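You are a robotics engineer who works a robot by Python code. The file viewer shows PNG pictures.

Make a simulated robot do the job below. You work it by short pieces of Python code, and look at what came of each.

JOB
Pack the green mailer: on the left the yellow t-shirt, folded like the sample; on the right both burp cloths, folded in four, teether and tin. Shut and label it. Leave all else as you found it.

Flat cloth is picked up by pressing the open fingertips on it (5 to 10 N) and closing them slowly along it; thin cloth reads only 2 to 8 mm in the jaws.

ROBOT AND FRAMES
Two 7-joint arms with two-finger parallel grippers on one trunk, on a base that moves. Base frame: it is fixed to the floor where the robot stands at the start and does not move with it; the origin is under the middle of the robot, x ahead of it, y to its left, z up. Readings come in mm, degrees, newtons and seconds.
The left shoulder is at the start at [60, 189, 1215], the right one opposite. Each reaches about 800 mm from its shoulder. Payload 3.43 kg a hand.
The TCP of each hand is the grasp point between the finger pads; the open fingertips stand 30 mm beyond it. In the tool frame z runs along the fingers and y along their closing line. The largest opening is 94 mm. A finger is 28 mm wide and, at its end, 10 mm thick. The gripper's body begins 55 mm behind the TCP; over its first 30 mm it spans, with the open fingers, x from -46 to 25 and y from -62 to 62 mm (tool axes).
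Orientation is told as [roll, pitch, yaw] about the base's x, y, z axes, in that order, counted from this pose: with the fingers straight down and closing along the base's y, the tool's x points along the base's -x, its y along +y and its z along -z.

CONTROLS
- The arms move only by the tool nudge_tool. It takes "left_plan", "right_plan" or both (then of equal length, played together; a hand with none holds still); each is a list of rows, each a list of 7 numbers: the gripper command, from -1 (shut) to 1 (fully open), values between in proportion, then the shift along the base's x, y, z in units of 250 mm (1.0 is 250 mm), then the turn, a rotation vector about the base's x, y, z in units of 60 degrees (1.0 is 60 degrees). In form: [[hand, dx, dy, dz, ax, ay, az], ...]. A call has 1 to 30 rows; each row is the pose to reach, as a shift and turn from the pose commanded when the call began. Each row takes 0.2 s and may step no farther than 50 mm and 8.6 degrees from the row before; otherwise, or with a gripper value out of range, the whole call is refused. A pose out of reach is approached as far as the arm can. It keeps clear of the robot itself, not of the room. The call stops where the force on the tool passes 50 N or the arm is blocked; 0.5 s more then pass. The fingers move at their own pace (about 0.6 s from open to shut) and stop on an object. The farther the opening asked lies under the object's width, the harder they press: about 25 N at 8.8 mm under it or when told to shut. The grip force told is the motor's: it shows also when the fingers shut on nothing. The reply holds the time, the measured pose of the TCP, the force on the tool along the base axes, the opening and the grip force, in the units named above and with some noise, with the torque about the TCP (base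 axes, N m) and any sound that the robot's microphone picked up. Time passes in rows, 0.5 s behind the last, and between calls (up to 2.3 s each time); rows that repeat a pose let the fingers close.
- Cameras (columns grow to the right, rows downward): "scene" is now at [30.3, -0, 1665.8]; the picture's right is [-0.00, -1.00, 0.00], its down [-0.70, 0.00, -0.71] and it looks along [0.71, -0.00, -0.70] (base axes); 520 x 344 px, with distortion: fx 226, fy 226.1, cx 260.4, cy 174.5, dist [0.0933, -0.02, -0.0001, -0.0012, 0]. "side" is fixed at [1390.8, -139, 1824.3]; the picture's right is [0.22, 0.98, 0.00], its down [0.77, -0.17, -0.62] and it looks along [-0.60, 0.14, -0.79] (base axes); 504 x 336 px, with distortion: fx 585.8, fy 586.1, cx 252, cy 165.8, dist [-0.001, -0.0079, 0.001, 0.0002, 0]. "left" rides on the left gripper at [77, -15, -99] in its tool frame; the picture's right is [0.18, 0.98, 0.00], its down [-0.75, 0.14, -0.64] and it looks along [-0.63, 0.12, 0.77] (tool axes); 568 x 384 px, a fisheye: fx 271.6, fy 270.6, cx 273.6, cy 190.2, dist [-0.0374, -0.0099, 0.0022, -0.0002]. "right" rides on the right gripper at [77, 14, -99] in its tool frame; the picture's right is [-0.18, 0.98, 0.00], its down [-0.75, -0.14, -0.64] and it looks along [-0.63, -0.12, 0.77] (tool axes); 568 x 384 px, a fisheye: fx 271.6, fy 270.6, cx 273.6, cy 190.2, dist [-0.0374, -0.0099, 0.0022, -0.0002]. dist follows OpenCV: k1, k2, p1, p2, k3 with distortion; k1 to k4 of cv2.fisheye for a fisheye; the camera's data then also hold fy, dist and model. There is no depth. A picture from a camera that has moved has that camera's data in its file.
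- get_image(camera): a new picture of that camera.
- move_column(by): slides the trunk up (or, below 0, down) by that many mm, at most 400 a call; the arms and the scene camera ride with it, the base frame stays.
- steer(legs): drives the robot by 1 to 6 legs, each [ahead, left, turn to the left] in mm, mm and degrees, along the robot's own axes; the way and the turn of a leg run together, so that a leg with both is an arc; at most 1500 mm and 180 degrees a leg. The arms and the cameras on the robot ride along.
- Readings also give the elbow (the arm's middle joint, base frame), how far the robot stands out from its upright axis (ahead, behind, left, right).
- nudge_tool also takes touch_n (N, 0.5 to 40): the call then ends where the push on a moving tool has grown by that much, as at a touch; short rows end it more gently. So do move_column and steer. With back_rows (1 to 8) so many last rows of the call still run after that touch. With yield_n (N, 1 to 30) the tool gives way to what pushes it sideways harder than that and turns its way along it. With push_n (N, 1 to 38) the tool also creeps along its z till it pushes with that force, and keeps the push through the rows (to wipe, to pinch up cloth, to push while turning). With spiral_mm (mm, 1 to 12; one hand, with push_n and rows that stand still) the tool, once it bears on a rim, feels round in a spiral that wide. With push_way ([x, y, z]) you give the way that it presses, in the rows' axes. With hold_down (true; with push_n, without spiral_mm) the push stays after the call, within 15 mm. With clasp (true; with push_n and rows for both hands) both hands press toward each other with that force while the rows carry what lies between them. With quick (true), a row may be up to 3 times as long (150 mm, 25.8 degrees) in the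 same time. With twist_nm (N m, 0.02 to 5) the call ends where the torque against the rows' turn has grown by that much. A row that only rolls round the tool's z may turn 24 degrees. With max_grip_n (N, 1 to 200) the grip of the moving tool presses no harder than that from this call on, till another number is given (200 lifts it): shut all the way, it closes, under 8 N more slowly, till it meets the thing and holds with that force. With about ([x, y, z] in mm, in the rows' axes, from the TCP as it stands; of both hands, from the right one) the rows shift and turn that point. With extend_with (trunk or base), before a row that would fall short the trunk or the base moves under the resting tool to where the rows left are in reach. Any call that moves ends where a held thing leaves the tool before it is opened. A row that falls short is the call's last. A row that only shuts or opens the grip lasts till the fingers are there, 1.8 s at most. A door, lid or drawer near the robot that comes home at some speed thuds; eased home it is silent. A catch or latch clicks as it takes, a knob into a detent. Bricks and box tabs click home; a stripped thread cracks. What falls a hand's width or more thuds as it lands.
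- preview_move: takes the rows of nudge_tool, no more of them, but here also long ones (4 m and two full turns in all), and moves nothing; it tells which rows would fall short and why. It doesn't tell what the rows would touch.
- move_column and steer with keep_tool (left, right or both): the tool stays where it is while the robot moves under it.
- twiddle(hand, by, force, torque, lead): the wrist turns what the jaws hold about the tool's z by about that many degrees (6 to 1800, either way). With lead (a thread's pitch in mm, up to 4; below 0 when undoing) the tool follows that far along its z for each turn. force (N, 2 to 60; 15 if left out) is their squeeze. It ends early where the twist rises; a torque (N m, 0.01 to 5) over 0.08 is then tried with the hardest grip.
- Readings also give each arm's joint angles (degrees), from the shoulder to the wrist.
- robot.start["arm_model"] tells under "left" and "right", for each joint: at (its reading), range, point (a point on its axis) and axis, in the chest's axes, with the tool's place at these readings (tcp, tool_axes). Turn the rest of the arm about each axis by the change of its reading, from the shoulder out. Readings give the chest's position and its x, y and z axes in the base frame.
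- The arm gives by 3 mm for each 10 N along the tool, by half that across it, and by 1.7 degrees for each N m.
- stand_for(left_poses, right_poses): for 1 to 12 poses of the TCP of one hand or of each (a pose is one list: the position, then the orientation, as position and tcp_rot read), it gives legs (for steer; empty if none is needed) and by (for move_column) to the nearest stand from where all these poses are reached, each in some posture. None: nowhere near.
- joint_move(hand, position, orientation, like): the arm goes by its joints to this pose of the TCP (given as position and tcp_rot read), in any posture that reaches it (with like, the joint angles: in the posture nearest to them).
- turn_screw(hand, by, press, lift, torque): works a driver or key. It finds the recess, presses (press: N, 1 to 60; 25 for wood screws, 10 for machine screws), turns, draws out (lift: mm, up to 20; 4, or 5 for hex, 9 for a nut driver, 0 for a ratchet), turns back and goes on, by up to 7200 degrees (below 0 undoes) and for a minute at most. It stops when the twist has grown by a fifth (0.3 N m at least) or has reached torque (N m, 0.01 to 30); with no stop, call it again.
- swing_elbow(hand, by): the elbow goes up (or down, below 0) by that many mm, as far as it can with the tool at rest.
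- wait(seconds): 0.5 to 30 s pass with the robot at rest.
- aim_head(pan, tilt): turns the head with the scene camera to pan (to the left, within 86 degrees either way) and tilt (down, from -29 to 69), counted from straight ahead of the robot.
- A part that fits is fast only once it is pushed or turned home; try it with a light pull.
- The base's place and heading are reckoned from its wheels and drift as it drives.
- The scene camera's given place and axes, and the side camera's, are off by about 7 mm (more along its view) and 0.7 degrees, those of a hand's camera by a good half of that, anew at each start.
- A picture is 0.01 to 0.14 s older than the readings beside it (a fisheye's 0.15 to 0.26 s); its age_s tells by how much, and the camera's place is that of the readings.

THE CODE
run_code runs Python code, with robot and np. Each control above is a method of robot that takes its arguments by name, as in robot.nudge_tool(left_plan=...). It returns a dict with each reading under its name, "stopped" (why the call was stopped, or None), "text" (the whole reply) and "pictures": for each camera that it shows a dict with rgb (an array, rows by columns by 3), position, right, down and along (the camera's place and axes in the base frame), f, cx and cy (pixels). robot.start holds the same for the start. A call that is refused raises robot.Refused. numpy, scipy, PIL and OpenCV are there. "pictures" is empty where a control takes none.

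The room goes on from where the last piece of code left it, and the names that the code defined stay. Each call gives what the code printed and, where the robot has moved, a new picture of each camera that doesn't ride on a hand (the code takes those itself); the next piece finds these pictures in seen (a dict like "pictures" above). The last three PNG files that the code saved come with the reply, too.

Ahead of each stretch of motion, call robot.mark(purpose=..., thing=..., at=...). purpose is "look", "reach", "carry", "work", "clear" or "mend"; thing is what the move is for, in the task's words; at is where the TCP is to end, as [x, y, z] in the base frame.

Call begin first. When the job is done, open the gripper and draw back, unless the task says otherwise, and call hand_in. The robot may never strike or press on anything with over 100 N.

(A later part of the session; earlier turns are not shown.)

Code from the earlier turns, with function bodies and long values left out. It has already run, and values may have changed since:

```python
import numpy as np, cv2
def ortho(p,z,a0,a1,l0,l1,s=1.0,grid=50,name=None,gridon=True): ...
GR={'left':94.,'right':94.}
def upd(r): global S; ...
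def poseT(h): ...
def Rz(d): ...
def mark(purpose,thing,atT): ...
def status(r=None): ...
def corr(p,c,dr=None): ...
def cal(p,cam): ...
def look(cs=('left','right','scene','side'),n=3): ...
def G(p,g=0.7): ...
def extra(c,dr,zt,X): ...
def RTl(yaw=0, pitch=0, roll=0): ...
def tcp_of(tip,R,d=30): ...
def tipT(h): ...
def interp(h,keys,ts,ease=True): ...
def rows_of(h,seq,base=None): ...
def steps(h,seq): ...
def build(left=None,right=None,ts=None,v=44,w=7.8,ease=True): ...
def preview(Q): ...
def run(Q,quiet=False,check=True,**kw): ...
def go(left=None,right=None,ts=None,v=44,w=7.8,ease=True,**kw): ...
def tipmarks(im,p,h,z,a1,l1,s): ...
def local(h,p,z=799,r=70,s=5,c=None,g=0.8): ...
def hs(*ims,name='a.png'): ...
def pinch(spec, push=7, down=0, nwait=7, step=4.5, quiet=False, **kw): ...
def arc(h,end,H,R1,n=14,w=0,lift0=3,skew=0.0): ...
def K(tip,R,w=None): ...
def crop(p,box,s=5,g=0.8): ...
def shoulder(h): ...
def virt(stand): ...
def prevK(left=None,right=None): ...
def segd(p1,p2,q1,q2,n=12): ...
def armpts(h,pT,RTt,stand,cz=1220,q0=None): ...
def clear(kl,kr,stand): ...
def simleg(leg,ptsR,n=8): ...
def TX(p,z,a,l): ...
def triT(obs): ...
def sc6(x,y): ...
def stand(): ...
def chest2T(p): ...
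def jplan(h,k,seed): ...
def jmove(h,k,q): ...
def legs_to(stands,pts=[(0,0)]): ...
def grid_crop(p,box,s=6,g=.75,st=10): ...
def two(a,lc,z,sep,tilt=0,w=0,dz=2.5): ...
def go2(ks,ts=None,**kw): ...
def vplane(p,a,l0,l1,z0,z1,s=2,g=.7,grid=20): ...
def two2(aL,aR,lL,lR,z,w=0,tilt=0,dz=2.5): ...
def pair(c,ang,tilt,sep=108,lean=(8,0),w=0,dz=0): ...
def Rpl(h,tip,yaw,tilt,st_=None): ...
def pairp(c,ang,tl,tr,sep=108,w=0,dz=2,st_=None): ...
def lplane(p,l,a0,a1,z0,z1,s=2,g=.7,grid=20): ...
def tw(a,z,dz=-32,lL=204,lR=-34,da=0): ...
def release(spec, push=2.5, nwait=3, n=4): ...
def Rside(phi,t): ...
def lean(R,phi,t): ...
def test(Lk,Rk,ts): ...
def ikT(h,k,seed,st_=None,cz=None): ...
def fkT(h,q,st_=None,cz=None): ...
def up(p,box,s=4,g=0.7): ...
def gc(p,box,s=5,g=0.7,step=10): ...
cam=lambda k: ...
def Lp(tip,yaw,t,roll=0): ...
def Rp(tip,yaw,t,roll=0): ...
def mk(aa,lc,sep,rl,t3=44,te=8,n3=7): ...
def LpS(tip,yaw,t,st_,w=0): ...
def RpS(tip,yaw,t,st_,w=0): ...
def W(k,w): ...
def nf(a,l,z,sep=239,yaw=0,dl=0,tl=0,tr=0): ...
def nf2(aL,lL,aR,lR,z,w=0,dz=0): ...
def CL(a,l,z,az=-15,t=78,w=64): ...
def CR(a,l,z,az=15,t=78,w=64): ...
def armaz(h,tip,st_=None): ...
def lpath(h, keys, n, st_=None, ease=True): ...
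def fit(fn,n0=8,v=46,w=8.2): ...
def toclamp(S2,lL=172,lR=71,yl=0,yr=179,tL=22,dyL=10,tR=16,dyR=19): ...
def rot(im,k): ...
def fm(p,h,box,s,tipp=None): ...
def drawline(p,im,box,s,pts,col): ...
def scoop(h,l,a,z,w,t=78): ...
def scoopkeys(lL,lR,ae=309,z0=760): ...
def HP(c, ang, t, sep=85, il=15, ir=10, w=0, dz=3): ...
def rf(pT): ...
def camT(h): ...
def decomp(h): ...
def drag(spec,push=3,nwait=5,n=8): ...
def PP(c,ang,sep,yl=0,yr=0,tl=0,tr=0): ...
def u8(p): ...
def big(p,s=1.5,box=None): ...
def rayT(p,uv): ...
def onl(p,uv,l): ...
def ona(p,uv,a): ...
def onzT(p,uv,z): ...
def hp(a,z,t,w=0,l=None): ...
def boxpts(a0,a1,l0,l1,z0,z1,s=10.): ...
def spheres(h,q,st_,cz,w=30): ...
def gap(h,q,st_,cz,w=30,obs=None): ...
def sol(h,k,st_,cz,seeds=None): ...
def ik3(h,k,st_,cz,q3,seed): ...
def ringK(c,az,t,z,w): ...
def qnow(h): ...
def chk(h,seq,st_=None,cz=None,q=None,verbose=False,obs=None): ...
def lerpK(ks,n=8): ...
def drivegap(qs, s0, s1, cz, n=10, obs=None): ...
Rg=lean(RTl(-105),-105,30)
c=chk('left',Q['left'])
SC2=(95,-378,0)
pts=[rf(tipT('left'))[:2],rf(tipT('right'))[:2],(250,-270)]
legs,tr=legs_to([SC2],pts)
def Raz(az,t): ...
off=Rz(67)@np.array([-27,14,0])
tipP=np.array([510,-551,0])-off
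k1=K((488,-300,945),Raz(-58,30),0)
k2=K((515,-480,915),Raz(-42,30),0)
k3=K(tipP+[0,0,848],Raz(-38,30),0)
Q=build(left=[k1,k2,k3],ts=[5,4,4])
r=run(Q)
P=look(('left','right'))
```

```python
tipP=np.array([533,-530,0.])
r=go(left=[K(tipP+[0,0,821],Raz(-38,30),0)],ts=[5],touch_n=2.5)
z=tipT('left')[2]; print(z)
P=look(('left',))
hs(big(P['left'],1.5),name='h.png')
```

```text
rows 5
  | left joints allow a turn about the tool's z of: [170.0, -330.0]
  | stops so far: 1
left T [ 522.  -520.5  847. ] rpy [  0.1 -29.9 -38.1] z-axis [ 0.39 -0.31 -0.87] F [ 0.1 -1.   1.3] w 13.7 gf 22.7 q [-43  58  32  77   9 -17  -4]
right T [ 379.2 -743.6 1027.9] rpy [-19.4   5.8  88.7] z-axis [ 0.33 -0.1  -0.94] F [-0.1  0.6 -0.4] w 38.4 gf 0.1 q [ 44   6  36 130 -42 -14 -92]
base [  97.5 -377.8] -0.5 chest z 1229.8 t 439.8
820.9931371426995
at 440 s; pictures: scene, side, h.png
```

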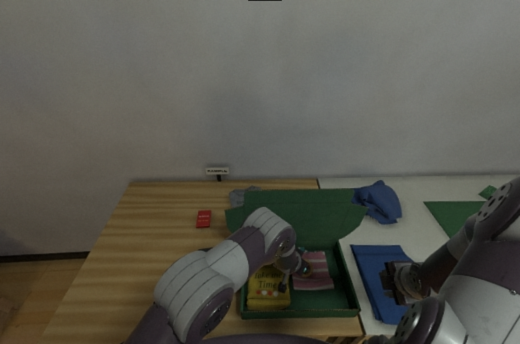

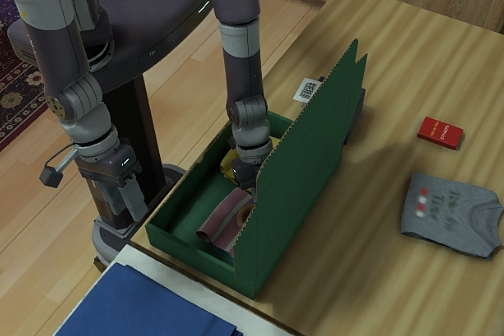

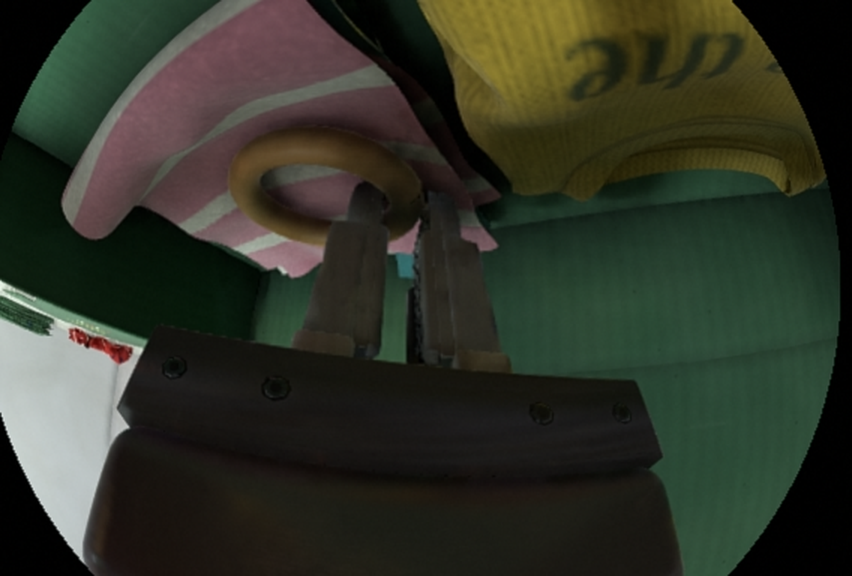

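```python
Ra=Raz(-38,30)
ks=[K(tipP+[0,0,821],Ra,26),K(tipP+[-4,3,850],Ra,26),K((510,-490,915),Raz(-35,29),34)]
ks2=[K((495,-330,945),Raz(-22,27),50),K((560,-170,945),Raz(-3,25),66),K((715,-127,872),Raz(3,22),80)]
Q=build(left=ks+ks2,ts=[2,2,3,4,4,5]); print(chk('left',Q['left']),len(Q['left']))
mark('clear','teether',ks[-1][0])
r=run({'left':Q['left'][:7]},quiet=True); PR=look(('left',),1)
mark('reach','tin',ks2[-1][0])
r=run({'left':Q['left'][7:]})
P=look(('left','scene','side'))
hs(big(PR['left'],1.5),big(P['left'],1.5),name='h.png')
hs(ortho(G(P['left'],.7),810,680,830,-200,-50,s=5,grid=10),ortho(G(P['scene'],.7),820,400,620,-700,-480,s=3.4,grid=20),name='h2.png')
```

```text
(array([   8,   76,  -12,   88, -162,   -7,  158]), 3, 68, {'lid': (36, 'body'), 'walls': (33, 'cam'), 'disp': (50, 'tip')}) 23
NOT RUN: left hand would fall short: row 16 (row 16: joint 5 at its end (1 is at the shoulder); short by 4.0 mm and 0.0 degrees; another posture of the arm reaches the last pose; with extend_with the robot looks for a place from which the rows are in reach)
at 442 s; pictures: scene, side, h.png, h2.png
```

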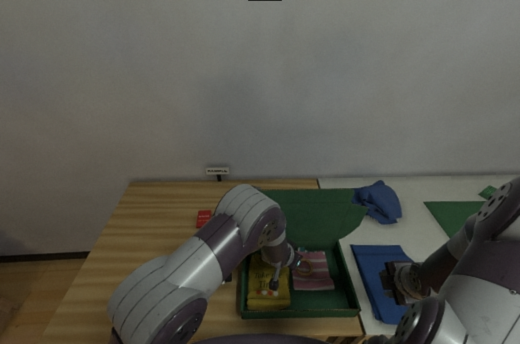

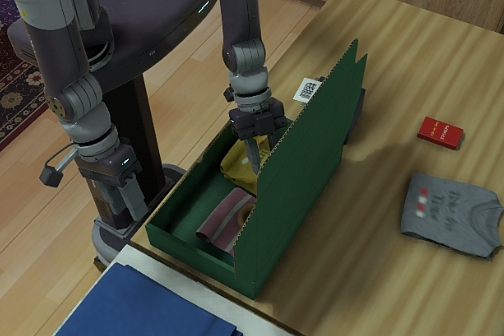

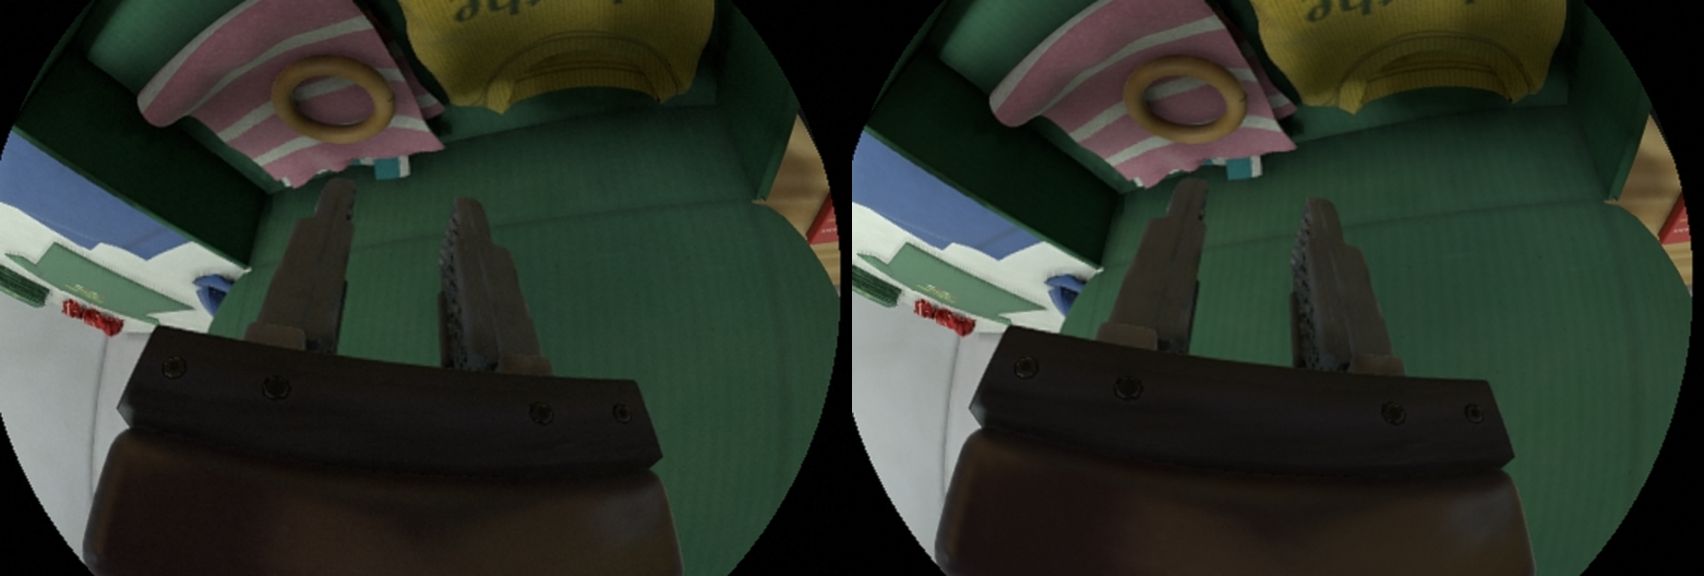

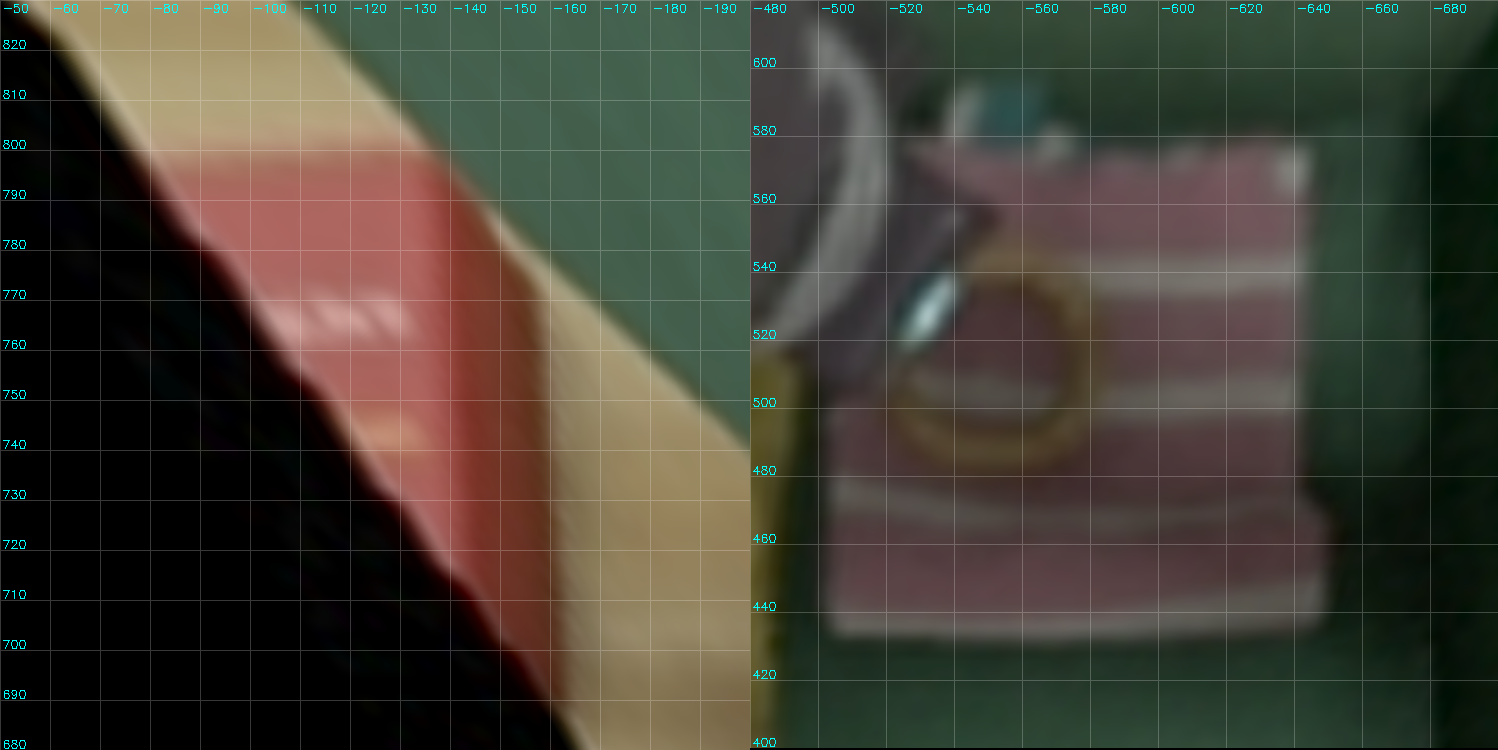

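```python
st=stand(); print(qnow('left'))
for t in (22,28,33,36,40):
    kp=K((757,-127,806),Raz(3,t),80); kq=K((532,-618,822),Raz(0,t),70)
    for q3 in (15,30,45):
        q,e=ik3('left',kp,st,1230,q3,[6,70,30,60,0,-10,0]); q2,e2=ik3('left',kq,st,1230,q3,[-55,70,30,60,90,-25,-100])
        g=gap('left',q,st,1230,80); g2=gap('left',q2,st,1230,70)
        print(t,np.round(q).astype(int),round(e),g['disp'],g['lid'],'|',np.round(q2).astype(int),round(e2),g2['walls'],g2['lid'])
```

```text
[-41.5  36.   35.1  96.2  11.4 -16.6  -4.8]
22 [ 7 81 15 43  4 19 -7] 0 (25, 'cam') (87, 'fore') | [-56  78  15  46 145 -33 -96] 0 (9, 'finger') (54, 'tip')
22 [ 7 77 30 27  3 24 -6] 0 (25, 'cam') (85, 'fore') | [ -56   73   30   31  149  -37 -100] 0 (9, 'finger') (55, 'tip')
22 [ 7 77 45  4  2 32 -5] 3 (23, 'cam') (84, 'fore') | [ -56   74   45    7  154  -45 -107] 0 (9, 'finger') (54, 'tip')
28 [  7  79  15  52  14   7 -17] 0 (11, 'cam') (86, 'fore') | [-58  78  15  50 130 -32 -80] 0 (9, 'finger') (55, 'tip')
28 [  7  74  30  38   9  10 -12] 0 (11, 'cam') (86, 'fore') | [-58  72  30  36 135 -34 -85] 0 (9, 'finger') (56, 'tip')
28 [ 7 71 45 19  6 17 -9] 0 (10, 'cam') (85, 'fore') | [-58  71  45  16 141 -40 -93] 0 (9, 'finger') (55, 'tip')
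33 [  7  78  15  58 -28  -4  25] 0 (1, 'cam') (86, 'fore') | [-60  78  15  52 119 -32 -67] 0 (8, 'cam') (56, 'tip')
33 [  7  72  30  45 -83  -2  80] 1 (1, 'cam') (86, 'fore') | [-60  73  30  39 123 -34 -73] 0 (8, 'cam') (56, 'tip')
33 [  7  69  45  28  18   6 -21] 0 (2, 'cam') (85, 'fore') | [-60  70  45  20 130 -38 -82] 0 (8, 'cam') (56, 'tip')
36 [  7  78  15  60 -13  -9  10] 0 (-2, 'cam') (85, 'wrist') | [-61  78  15  53 112 -34 -60] 0 (1, 'cam') (57, 'tip')
36 [  7  72  30  48 -20  -6  17] 0 (-2, 'cam') (85, 'wrist') | [-61  73  30  40 117 -35 -66] 0 (1, 'cam') (57, 'tip')
36 [  7  68  45  32 -73  -2  70] 0 (-2, 'cam') (85, 'wrist') | [-61  70  45  21 124 -38 -75] 0 (1, 'cam') (57, 'tip')
40 [  7  78  15  63  -9 -16   6] 0 (-8, 'cable') (83, 'wrist') | [-62  79  15  54 105 -36 -52] 0 (-6, 'cam') (57, 'tip')
40 [  7  72  30  51 -10 -13   7] 0 (-8, 'cable') (83, 'wrist') | [-62  74  30  41 109 -37 -58] 0 (-6, 'cam') (58, 'tip')
40 [  7  68  45  35 -17  -8  14] 0 (-9, 'cable') (83, 'wrist') | [-62  71  45  23 117 -39 -67] 0 (-6, 'cam') (57, 'tip')
at 442 s; pictures: none, as the robot has not moved
```

```python
y,t,o=decomp('left'); print(y,t,o)
keys=[(0,tipT('left'),y,t,o,GR['left']),(.27,(498,-330,945),-22,25,0,50),(.58,(565,-165,945),-3,22,0,66),(.85,(700,-130,895),2,20,0,80),(1,(735,-127,866),3,20,0,80)]
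Q=fit(lambda n:{'left':lpath('left',keys,n)}); print(len(Q['left']),chk('left',Q['left']),preview(Q))
```

```text
-35.125954888731044 29.10015678646321 5.157053454614811
17 (array([ 7, 66, 17, 59,  0, 18, -3]), 0, 10, {'lid': (50, 'body'), 'walls': (67, 'tip'), 'disp': (56, 'tip')}) every row is in reach
at 442 s; pictures: scene, side
```

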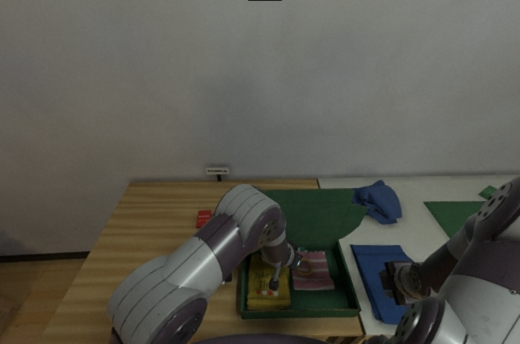

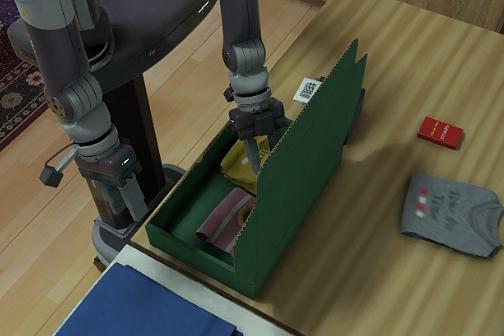

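```python
mark('reach','tin',Q['left'][-1][0])
r=run(Q)
P=look(('left','side'))
hs(big(P['left'],1.5),ortho(G(P['left'],.7),812,680,830,-200,-50,s=4,grid=10),name='h.png')
```

```text
rows 17
  | left joints allow a turn about the tool's z of: [170.0, -170.0]
  | stops so far: 1
left T [ 725.7 -127.8  893.2] rpy [  1.5 -19.9   2.8] z-axis [ 0.34  0.04 -0.94] F [-0.5 -0.3  0. ] w 79.0 gf 0.2 q [ 7 66 18 59 -1 18 -2]
right T [ 379.3 -742.8 1028.1] rpy [-19.4   5.8  88.7] z-axis [ 0.33 -0.1  -0.94] F [-0.1  0.7 -0.3] w 38.4 gf 0.1 q [ 44   6  36 131 -42 -14 -92]
base [  97.5 -377.8] -0.5 chest z 1230.0 t 445.4
at 445 s; pictures: scene, side, h.png
```

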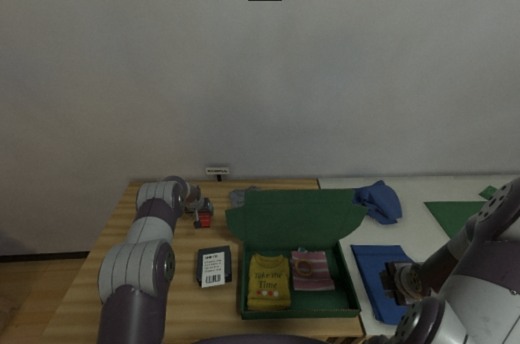

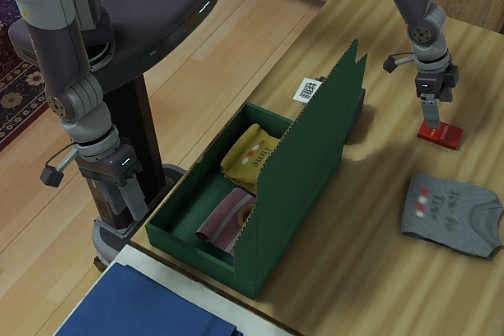

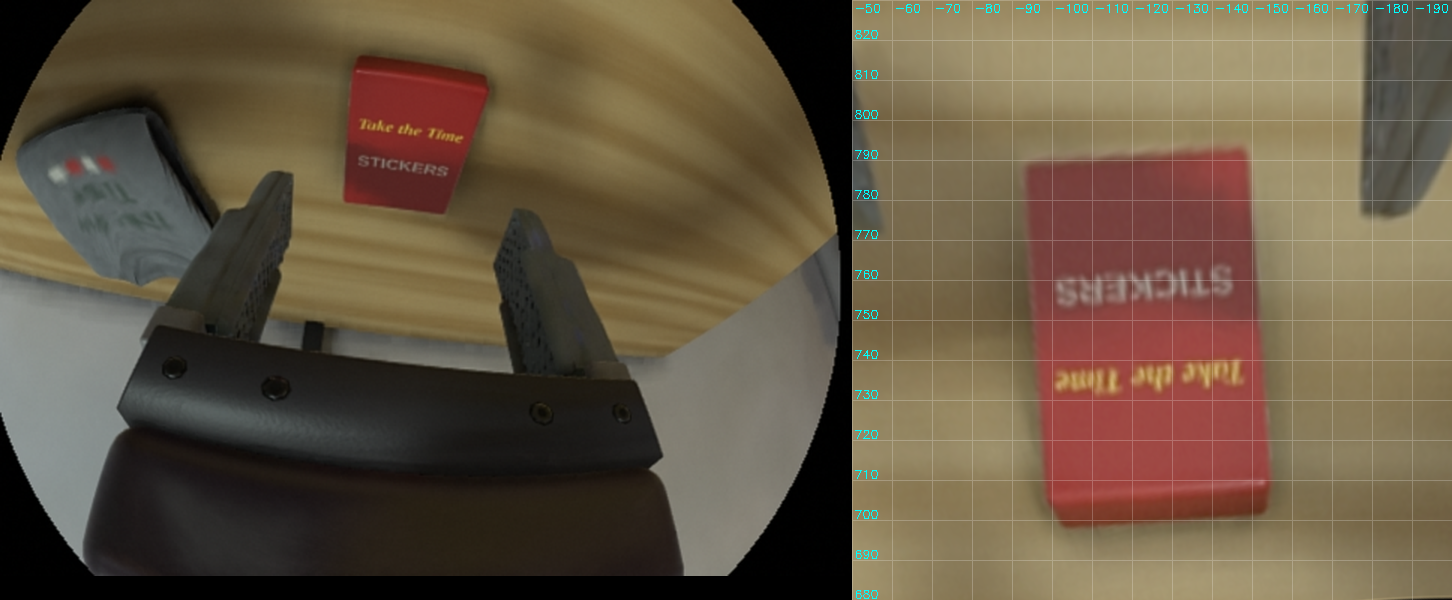

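```python
Rt_=Raz(3.7,20)
ka=K((750,-124,824),Rt_,76); kb=K((753,-124,803.5),Rt_,74)
print(chk('left',lerpK([(poseT('left')[0],poseT('left')[1],80),ka,kb],4)))
mark('reach','tin',kb[0])
r=go(left=[ka],ts=[3],quiet=True)
r=go(left=[kb],ts=[4],touch_n=3)
z=tipT('left')[2]+(1 if r['stopped'] else 0); print(tipT('left'))
kc=K((753,-124,z),Rt_,0)
r=go(left=[kc,kc],ts=[1,4],max_grip_n=12)
P=look(('left',))
hs(big(P['left'],1.5),name='h.png')
```

```text
(array([ 7, 83, 12, 44,  3, 22, -5]), 0, 3, {'lid': (89, 'fore'), 'walls': (157, 'cam'), 'disp': (26, 'cam')})
rows 4
  | left joints allow a turn about the tool's z of: [160.0, -180.0]
  | stops so far: 1
left T [ 743.  -124.1  831.8] rpy [ -0.1 -19.9   3.9] z-axis [ 0.34  0.02 -0.94] F [-0.3 -0.6  0.2] w 73.1 gf 0.0 q [ 7 82 12 44  3 21 -6]
right T [ 379.1 -742.9 1028.1] rpy [-19.4   5.8  88.7] z-axis [ 0.33 -0.1  -0.94] F [-0.3  0.4 -0.4] w 38.4 gf 0.0 q [ 44   6  36 131 -42 -14 -92]
base [  97.5 -377.8] -0.5 chest z 1230.0 t 447.9
[ 753.18698385 -123.48974496  803.59139915]
rows 5
  | left joints allow a turn about the tool's z of: [160.0, -180.0]
  | stops so far: 1
left T [ 742.6 -124.9  831.8] rpy [ -0.  -20.    3.5] z-axis [ 0.34  0.02 -0.94] F [-0.4 -0.5  0. ] w 59.3 gf 11.9 q [ 7 82 12 45  3 21 -6]
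right T [ 379.1 -742.8 1028.1] rpy [-19.4   5.8  88.7] z-axis [ 0.33 -0.1  -0.94] F [-0.2  0.6 -0.3] w 38.4 gf 0.0 q [ 44   6  36 131 -42 -14 -92]
base [  97.5 -377.8] -0.5 chest z 1230.0 t 449.3
at 449 s; pictures: scene, side, h.png
```

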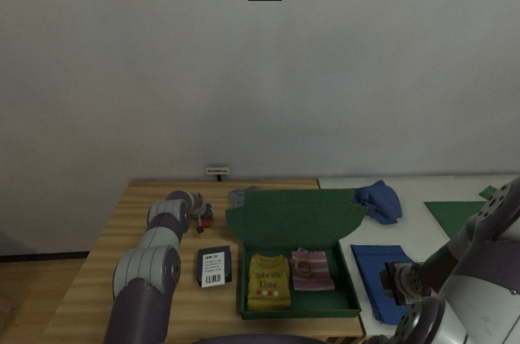

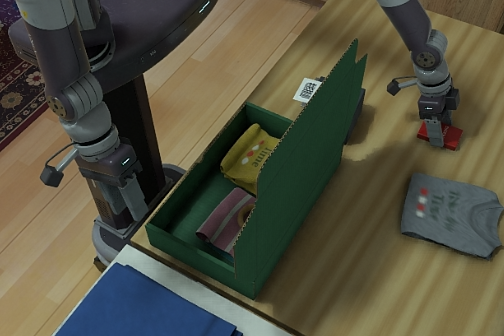

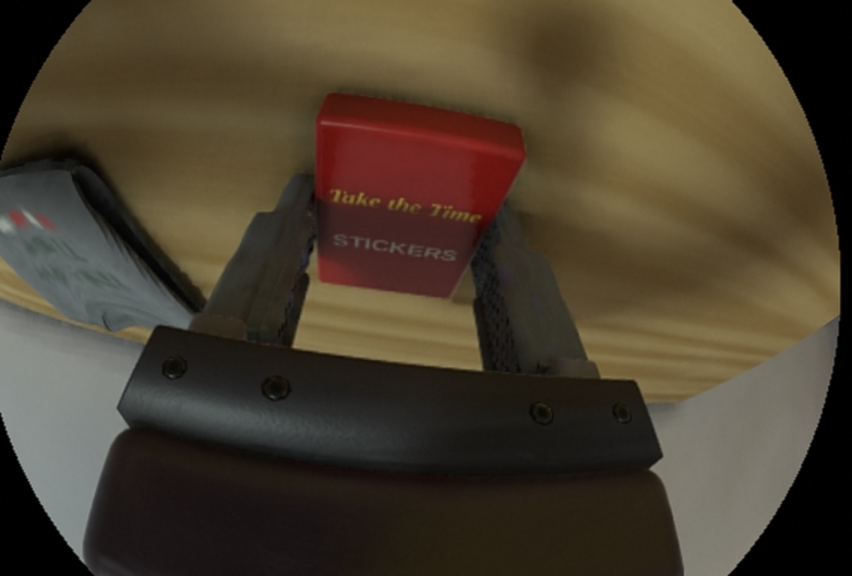

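```python
print(camT('left'))
hs(ortho(G(P['left'],.7),812,680,830,-200,-50,s=5,grid=10),ortho(G(P['left'],.7),798,680,830,-200,-50,s=5,grid=10),name='h.png')
P2=look(('side',),5); hs(big(P2['side'],10,(400,100,480,160)),name='h2.png')
```

```text
[ 637.51674257 -146.35539579  898.49401842]
at 449 s; pictures: h.png, h2.png
```

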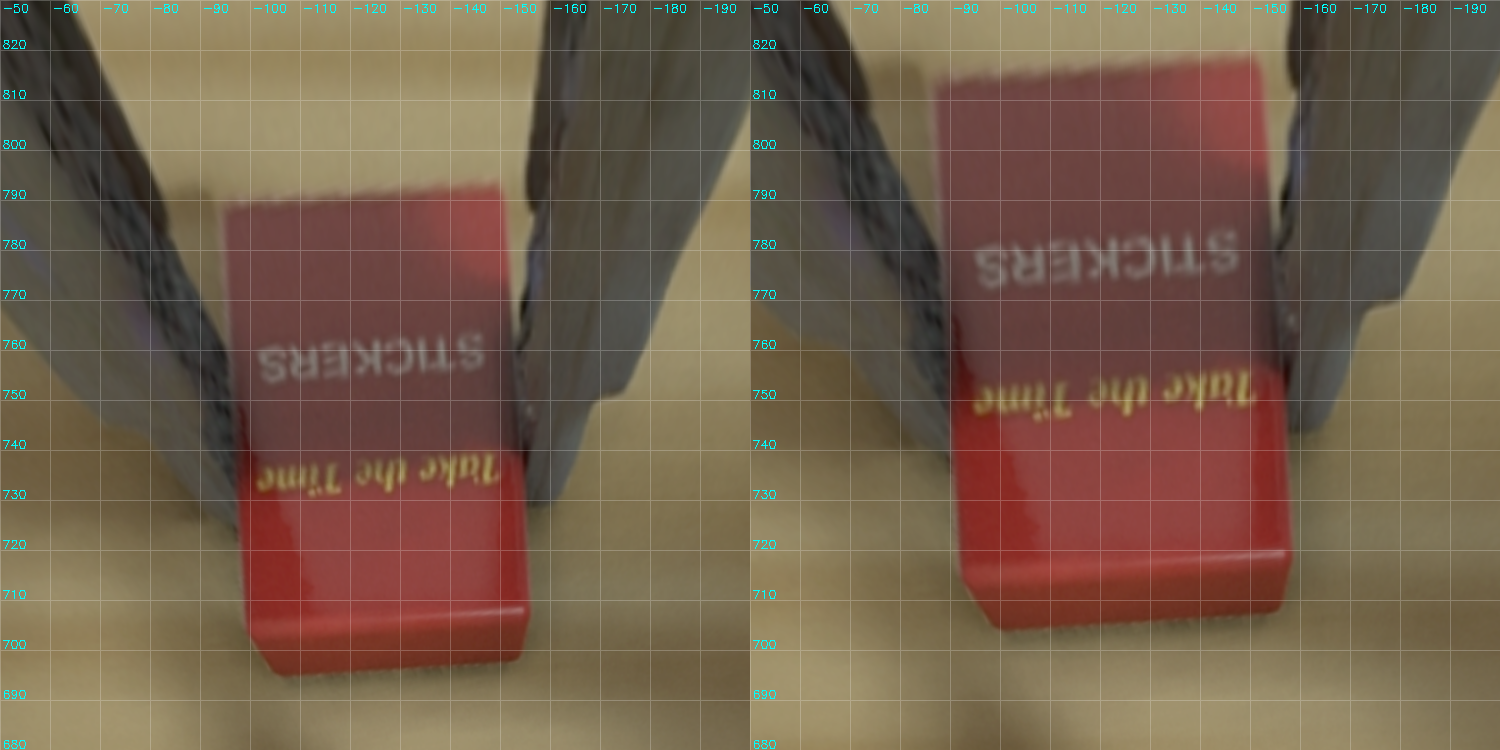

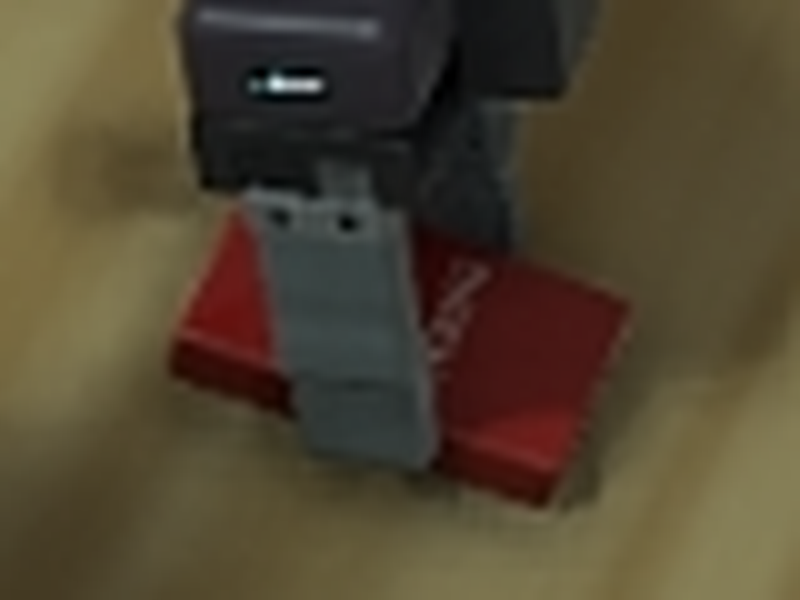

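```python
ks=[K((748,-124,845),Raz(3.7,20),0),K((685,-130,925),Raz(3,14),0),K((555,-160,950),Raz(2,3),0),K((480,-300,950),Raz(0,-3),0),K((495,-510,930),Raz(0,9),0),K((528,-624,862),Raz(0,20),0)]
Q=build(left=ks,ts=[3,3,4,4,5,5]); print(len(Q['left']),chk('left',Q['left'],verbose=True),preview(Q))
print(clear(ks[-1],(poseT('right')[0],poseT('right')[1]),stand()))
```

```text
[ 742. -125.  838.] [ 7 81 12 45  3 22 -6] 0 {'lid': (91, 'fore'), 'walls': (158, 'cam'), 'disp': (29, 'cam')}
[ 740. -125.  854.] [ 7 77 14 48  3 21 -6] 0 {'lid': (93, 'fore'), 'walls': (161, 'cam'), 'disp': (39, 'cam')}
[ 738. -125.  873.] [ 7 73 15 52  3 21 -6] 0 {'lid': (97, 'fore'), 'walls': (167, 'cam'), 'disp': (54, 'cam')}
[ 726. -125.  900.] [ 7 66 17 57  3 21 -6] 0 {'lid': (98, 'cam'), 'walls': (178, 'cam'), 'disp': (77, 'cam')}
[ 703. -128.  932.] [ 7 57 19 65  3 22 -6] 0 {'lid': (95, 'cam'), 'walls': (191, 'body'), 'disp': (110, 'cam')}
[ 678. -130.  954.] [ 7 51 21 72  2 23 -6] 0 {'lid': (86, 'body'), 'walls': (196, 'body'), 'disp': (97, 'tip')}
[ 649. -135.  964.] [ 7 45 23 77  2 23 -6] 0 {'lid': (73, 'body'), 'walls': (194, 'finger'), 'disp': (80, 'tip')}
[ 614. -141.  972.] [ 7 40 25 84  1 23 -5] 0 {'lid': (63, 'body'), 'walls': (187, 'tip'), 'disp': (70, 'tip')}
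[ 580. -150.  978.] [ 6 35 27 90  1 23 -4] 0 {'lid': (57, 'body'), 'walls': (181, 'tip'), 'disp': (73, 'tip')}
[ 553. -160.  980.] [ 5 32 28 94  0 22 -3] 0 {'lid': (48, 'body'), 'walls': (172, 'tip'), 'disp': (75, 'tip')}
[ 533. -177.  980.] [ 2 30 29 97  0 22  0] 0 {'lid': (40, 'body'), 'walls': (158, 'tip'), 'disp': (75, 'tip')}
[ 514. -203.  980.] [ -2  28  31 100   0  22   3] 0 {'lid': (38, 'body'), 'walls': (137, 'tip'), 'disp': (76, 'tip')}
[ 497. -234.  980.] [ -7  27  31 102   1  22   7] 0 {'lid': (49, 'body'), 'walls': (113, 'tip'), 'disp': (75, 'tip')}
[ 486. -267.  980.] [-12  27  31 103   2  22  12] 0 {'lid': (59, 'body'), 'walls': (92, 'tip'), 'disp': (75, 'tip')}
[ 482. -300.  980.] [-18  27  31 102   2  23  16] 0 {'lid': (63, 'wrist'), 'walls': (80, 'tip'), 'disp': (76, 'tip')}
[ 482. -333.  979.] [-23  29  30 100   2  24  21] 0 {'lid': (57, 'wrist'), 'walls': (78, 'tip'), 'disp': (88, 'tip')}
[ 483. -370.  977.] [-28  31  29  97   1  24  28] 0 {'lid': (61, 'wrist'), 'walls': (82, 'tip'), 'disp': (109, 'tip')}
[ 484. -408.  974.] [-34  33  28  94  -2  24  36] 0 {'lid': (67, 'body'), 'walls': (99, 'tip'), 'disp': (138, 'tip')}
[ 486. -445.  970.] [-39  36  27  90  -6  24  45] 0 {'lid': (68, 'body'), 'walls': (124, 'tip'), 'disp': (169, 'tip')}
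[ 488. -480.  965.] [-43  40  26  85 -11  25  53] 0 {'lid': (69, 'body'), 'walls': (131, 'tip'), 'disp': (197, 'finger')}
[ 490. -510.  960.] [-46  43  25  80 -15  26  60] 0 {'lid': (70, 'body'), 'walls': (131, 'tip'), 'disp': (220, 'body')}
[ 495. -539.  949.] [-49  48  24  75 -19  28  66] 0 {'lid': (69, 'body'), 'walls': (132, 'tip'), 'disp': (237, 'body')}
[ 502. -570.  931.] [-52  54  22  67 -23  30  72] 0 {'lid': (66, 'body'), 'walls': (110, 'finger'), 'disp': (254, 'body')}
[ 509. -597.  912.] [-54  62  20  59 -27  32  76] 0 {'lid': (62, 'body'), 'walls': (77, 'finger'), 'disp': (271, 'body')}
[ 515. -617.  897.] [-55  68  17  52 -28  35  78] 0 {'lid': (58, 'body'), 'walls': (53, 'finger'), 'disp': (284, 'body')}
[ 518. -624.  890.] [-56  71  16  49 -29  36  79] 0 {'lid': (57, 'body'), 'walls': (43, 'finger'), 'disp': (289, 'body')}
26 (array([-56,  71,  16,  49, -29,  36,  79]), 0, 9, {'lid': (38, 'body'), 'walls': (43, 'finger'), 'disp': (29, 'cam')}) every row is in reach
(0, 0, 150, (np.int64(3), np.int64(4)))
at 449 s; pictures: scene, side
```

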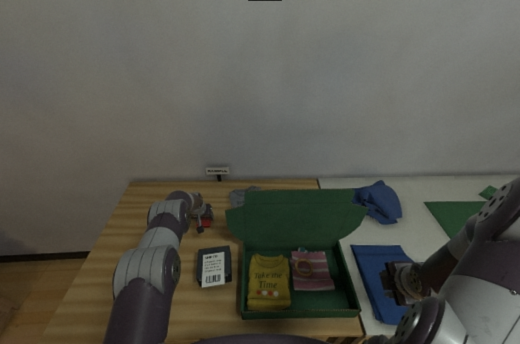

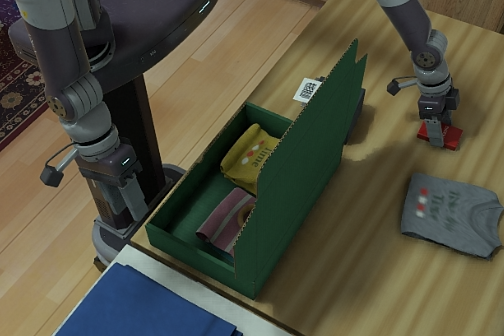

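```python
mark('carry','tin',K((531,-627,820),Raz(0,20))[0])
r=run(Q)
P=look(('left','right','scene'))
hs(big(P['left'],1.5),big(P['right'],1.5),name='h.png')
hs(ortho(G(P['left'],.7),822,420,620,-720,-500,s=3.5,grid=10),ortho(G(P['left'],.7),871,420,620,-720,-500,s=3.5,grid=10),name='h2.png')
```

```text
rows 26
  | left joints allow a turn about the tool's z of: [250.0, -100.0]
  | stops so far: 1
left T [ 517.5 -624.7  889.6] rpy [ -0.1 -20.2   0.1] z-axis [ 0.35 -0.   -0.94] F [-0.4 -0.6 -0.9] w 59.3 gf 11.4 q [-56  70  18  49 -30  35  80]
right T [ 379.2 -743.4 1028.1] rpy [-19.4   5.8  88.7] z-axis [ 0.33 -0.1  -0.94] F [-0.1  0.7 -0.5] w 38.4 gf 0.0 q [ 44   6  36 130 -42 -14 -92]
base [  97.5 -377.8] -0.5 chest z 1229.9 t 455.0
at 455 s; pictures: scene, side, h.png, h2.png
```

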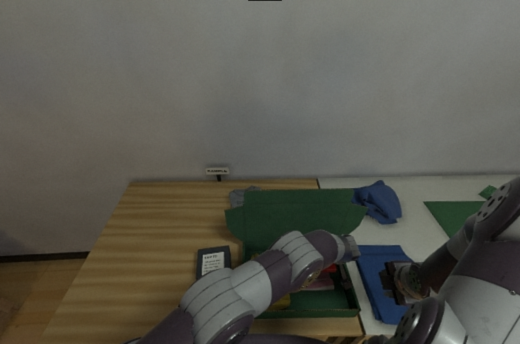

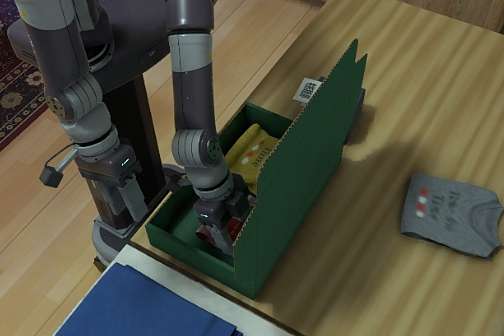

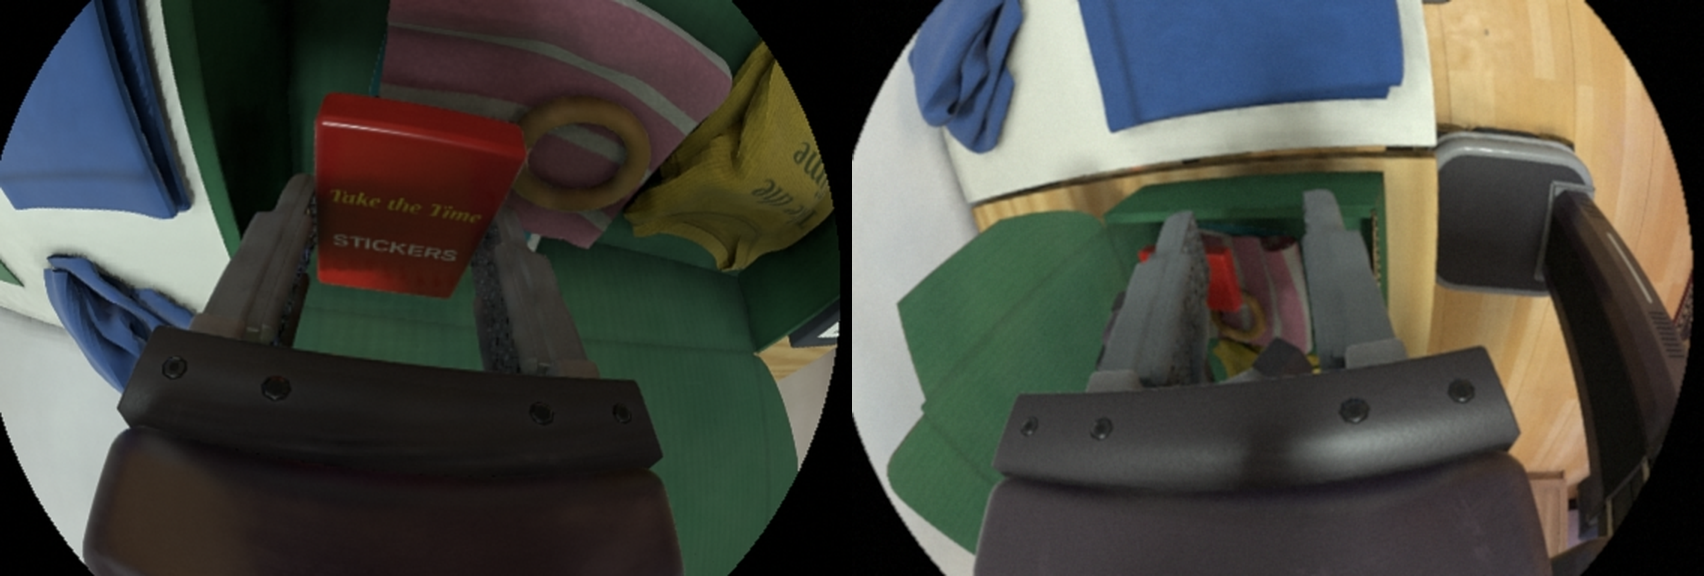

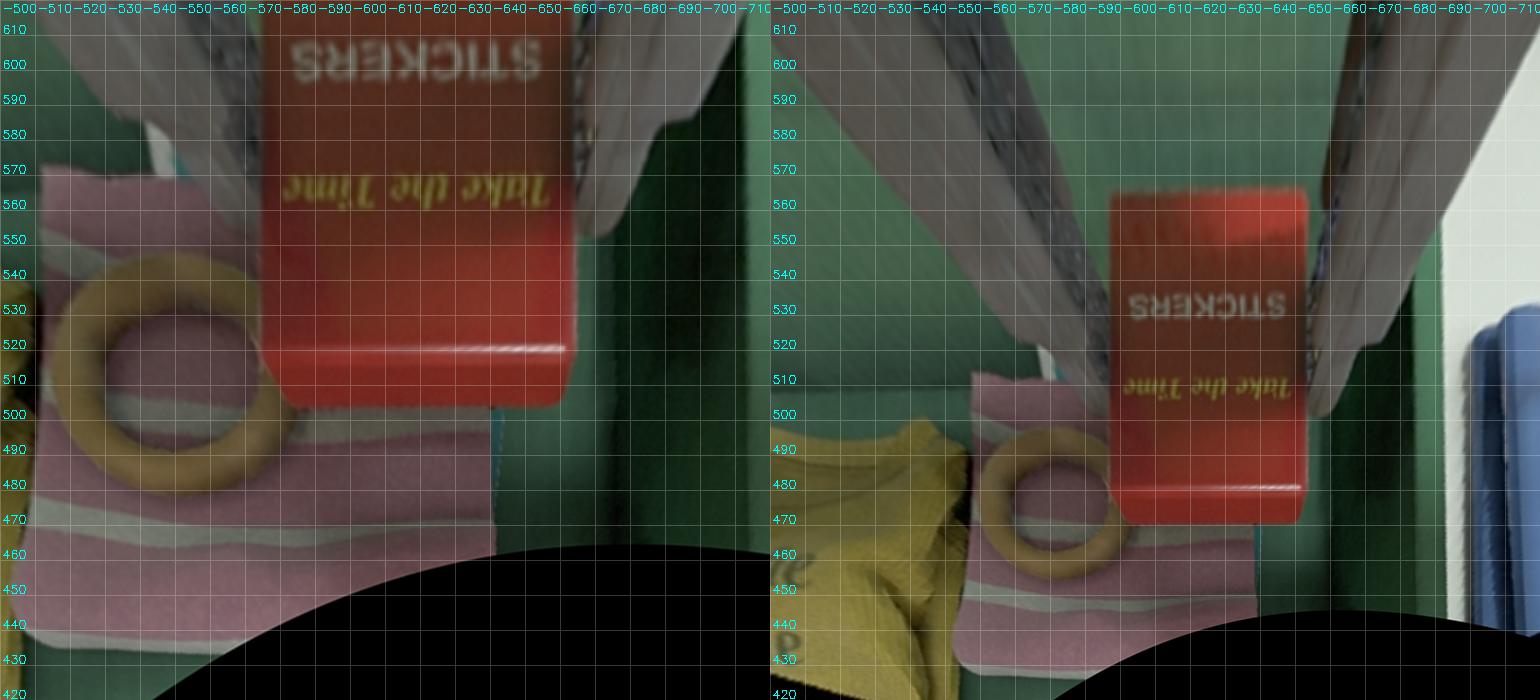

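```python
r=go(left=[K((531,-624.5,840),Raz(0,20),0)],ts=[2],quiet=True)
r=go(left=[K((531,-624.5,818),Raz(0,20),0)],ts=[5],touch_n=2.5)
print(tipT('left'))
P=look(('left',))
hs(big(P['left'],1.5),name='h.png')
```

```text
rows 5
  | left joints allow a turn about the tool's z of: [250.0, -100.0]
  | stops so far: 1
left T [ 521.  -624.3  845.6] rpy [ -0.  -19.7   0.1] z-axis [ 0.34  0.   -0.94] F [-0.2 -0.5 -0.3] w 59.3 gf 12.3 q [-55  80  15  42 -29  36  78]
right T [ 379.1 -743.6 1028. ] rpy [-19.4   5.8  88.7] z-axis [ 0.33 -0.1  -0.94] F [-0.2  0.6 -0.4] w 38.4 gf 0.1 q [ 44   6  36 131 -42 -14 -92]
base [  97.5 -377.8] -0.5 chest z 1229.9 t 457.6
[ 531.1307343  -624.32059643  817.35588366]
at 458 s; pictures: scene, side, h.png
```

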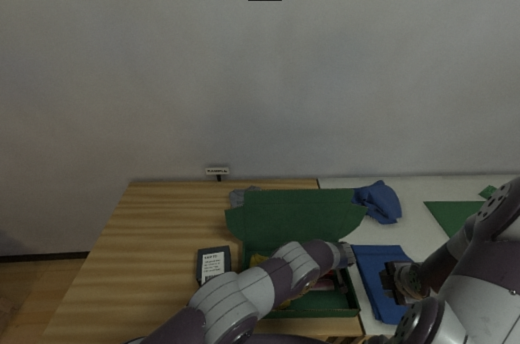

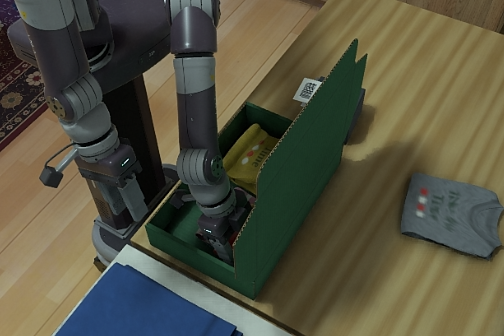

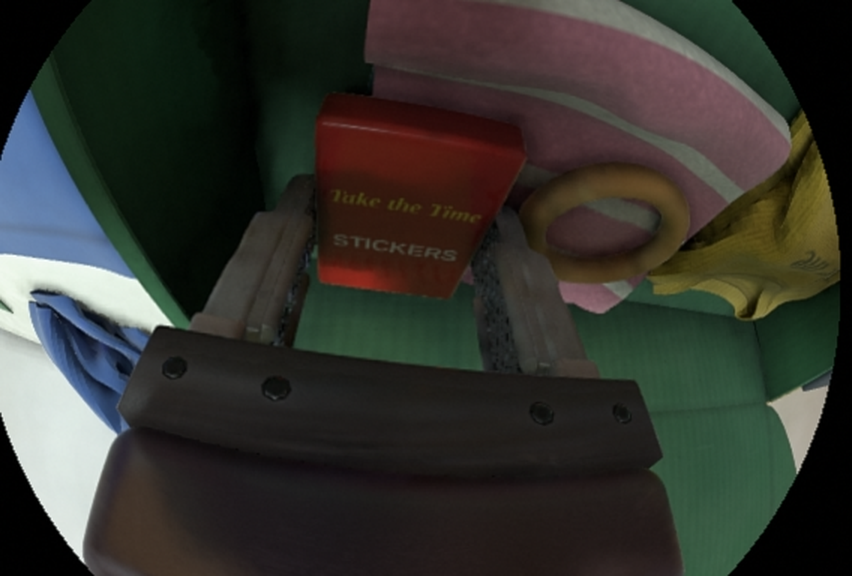

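```python
Ra=Raz(0,20)
ks=[K((531,-624.5,817.5),Ra,66),K((528,-624.5,850),Ra,66),K((505,-590,915),Raz(-5,17),60),K((470,-480,960),Raz(-20,12),50)]
Q=build(left=ks,ts=[2,2,3,4]); print(chk('left',Q['left']))
mark('clear','tin',ks[-1][0])
r=run(Q,max_grip_n=200)
P=look()
hs(big(P['left'],1.5),big(P['right'],1.5),name='h.png')
hs(ortho(G(P['left'],.7),822,350,620,-720,-310,s=3,grid=20),name='h2.png')
```

```text
(array([-45,  30,  30,  94, -19,  16,  44]), 0, 10, {'lid': (54, 'body'), 'walls': (5, 'finger'), 'disp': (185, 'tip')})
rows 11
  | left joints allow a turn about the tool's z of: [220.0, -130.0]
  | stops so far: 1
left T [ 464.3 -477.5  990.4] rpy [ -0.1 -12.  -20.2] z-axis [ 0.19 -0.07 -0.98] F [-0.1 -0.1  0. ] w 50.1 gf 0.0 q [-45  29  31  95 -19  16  43]
right T [ 379.1 -743.8 1027.9] rpy [-19.4   5.8  88.7] z-axis [ 0.33 -0.1  -0.94] F [ 0.1  0.5 -0.3] w 38.4 gf 0.0 q [ 44   6  36 130 -42 -14 -92]
base [  97.5 -377.8] -0.5 chest z 1229.9 t 460.3
at 460 s; pictures: scene, side, h.png, h2.png
```

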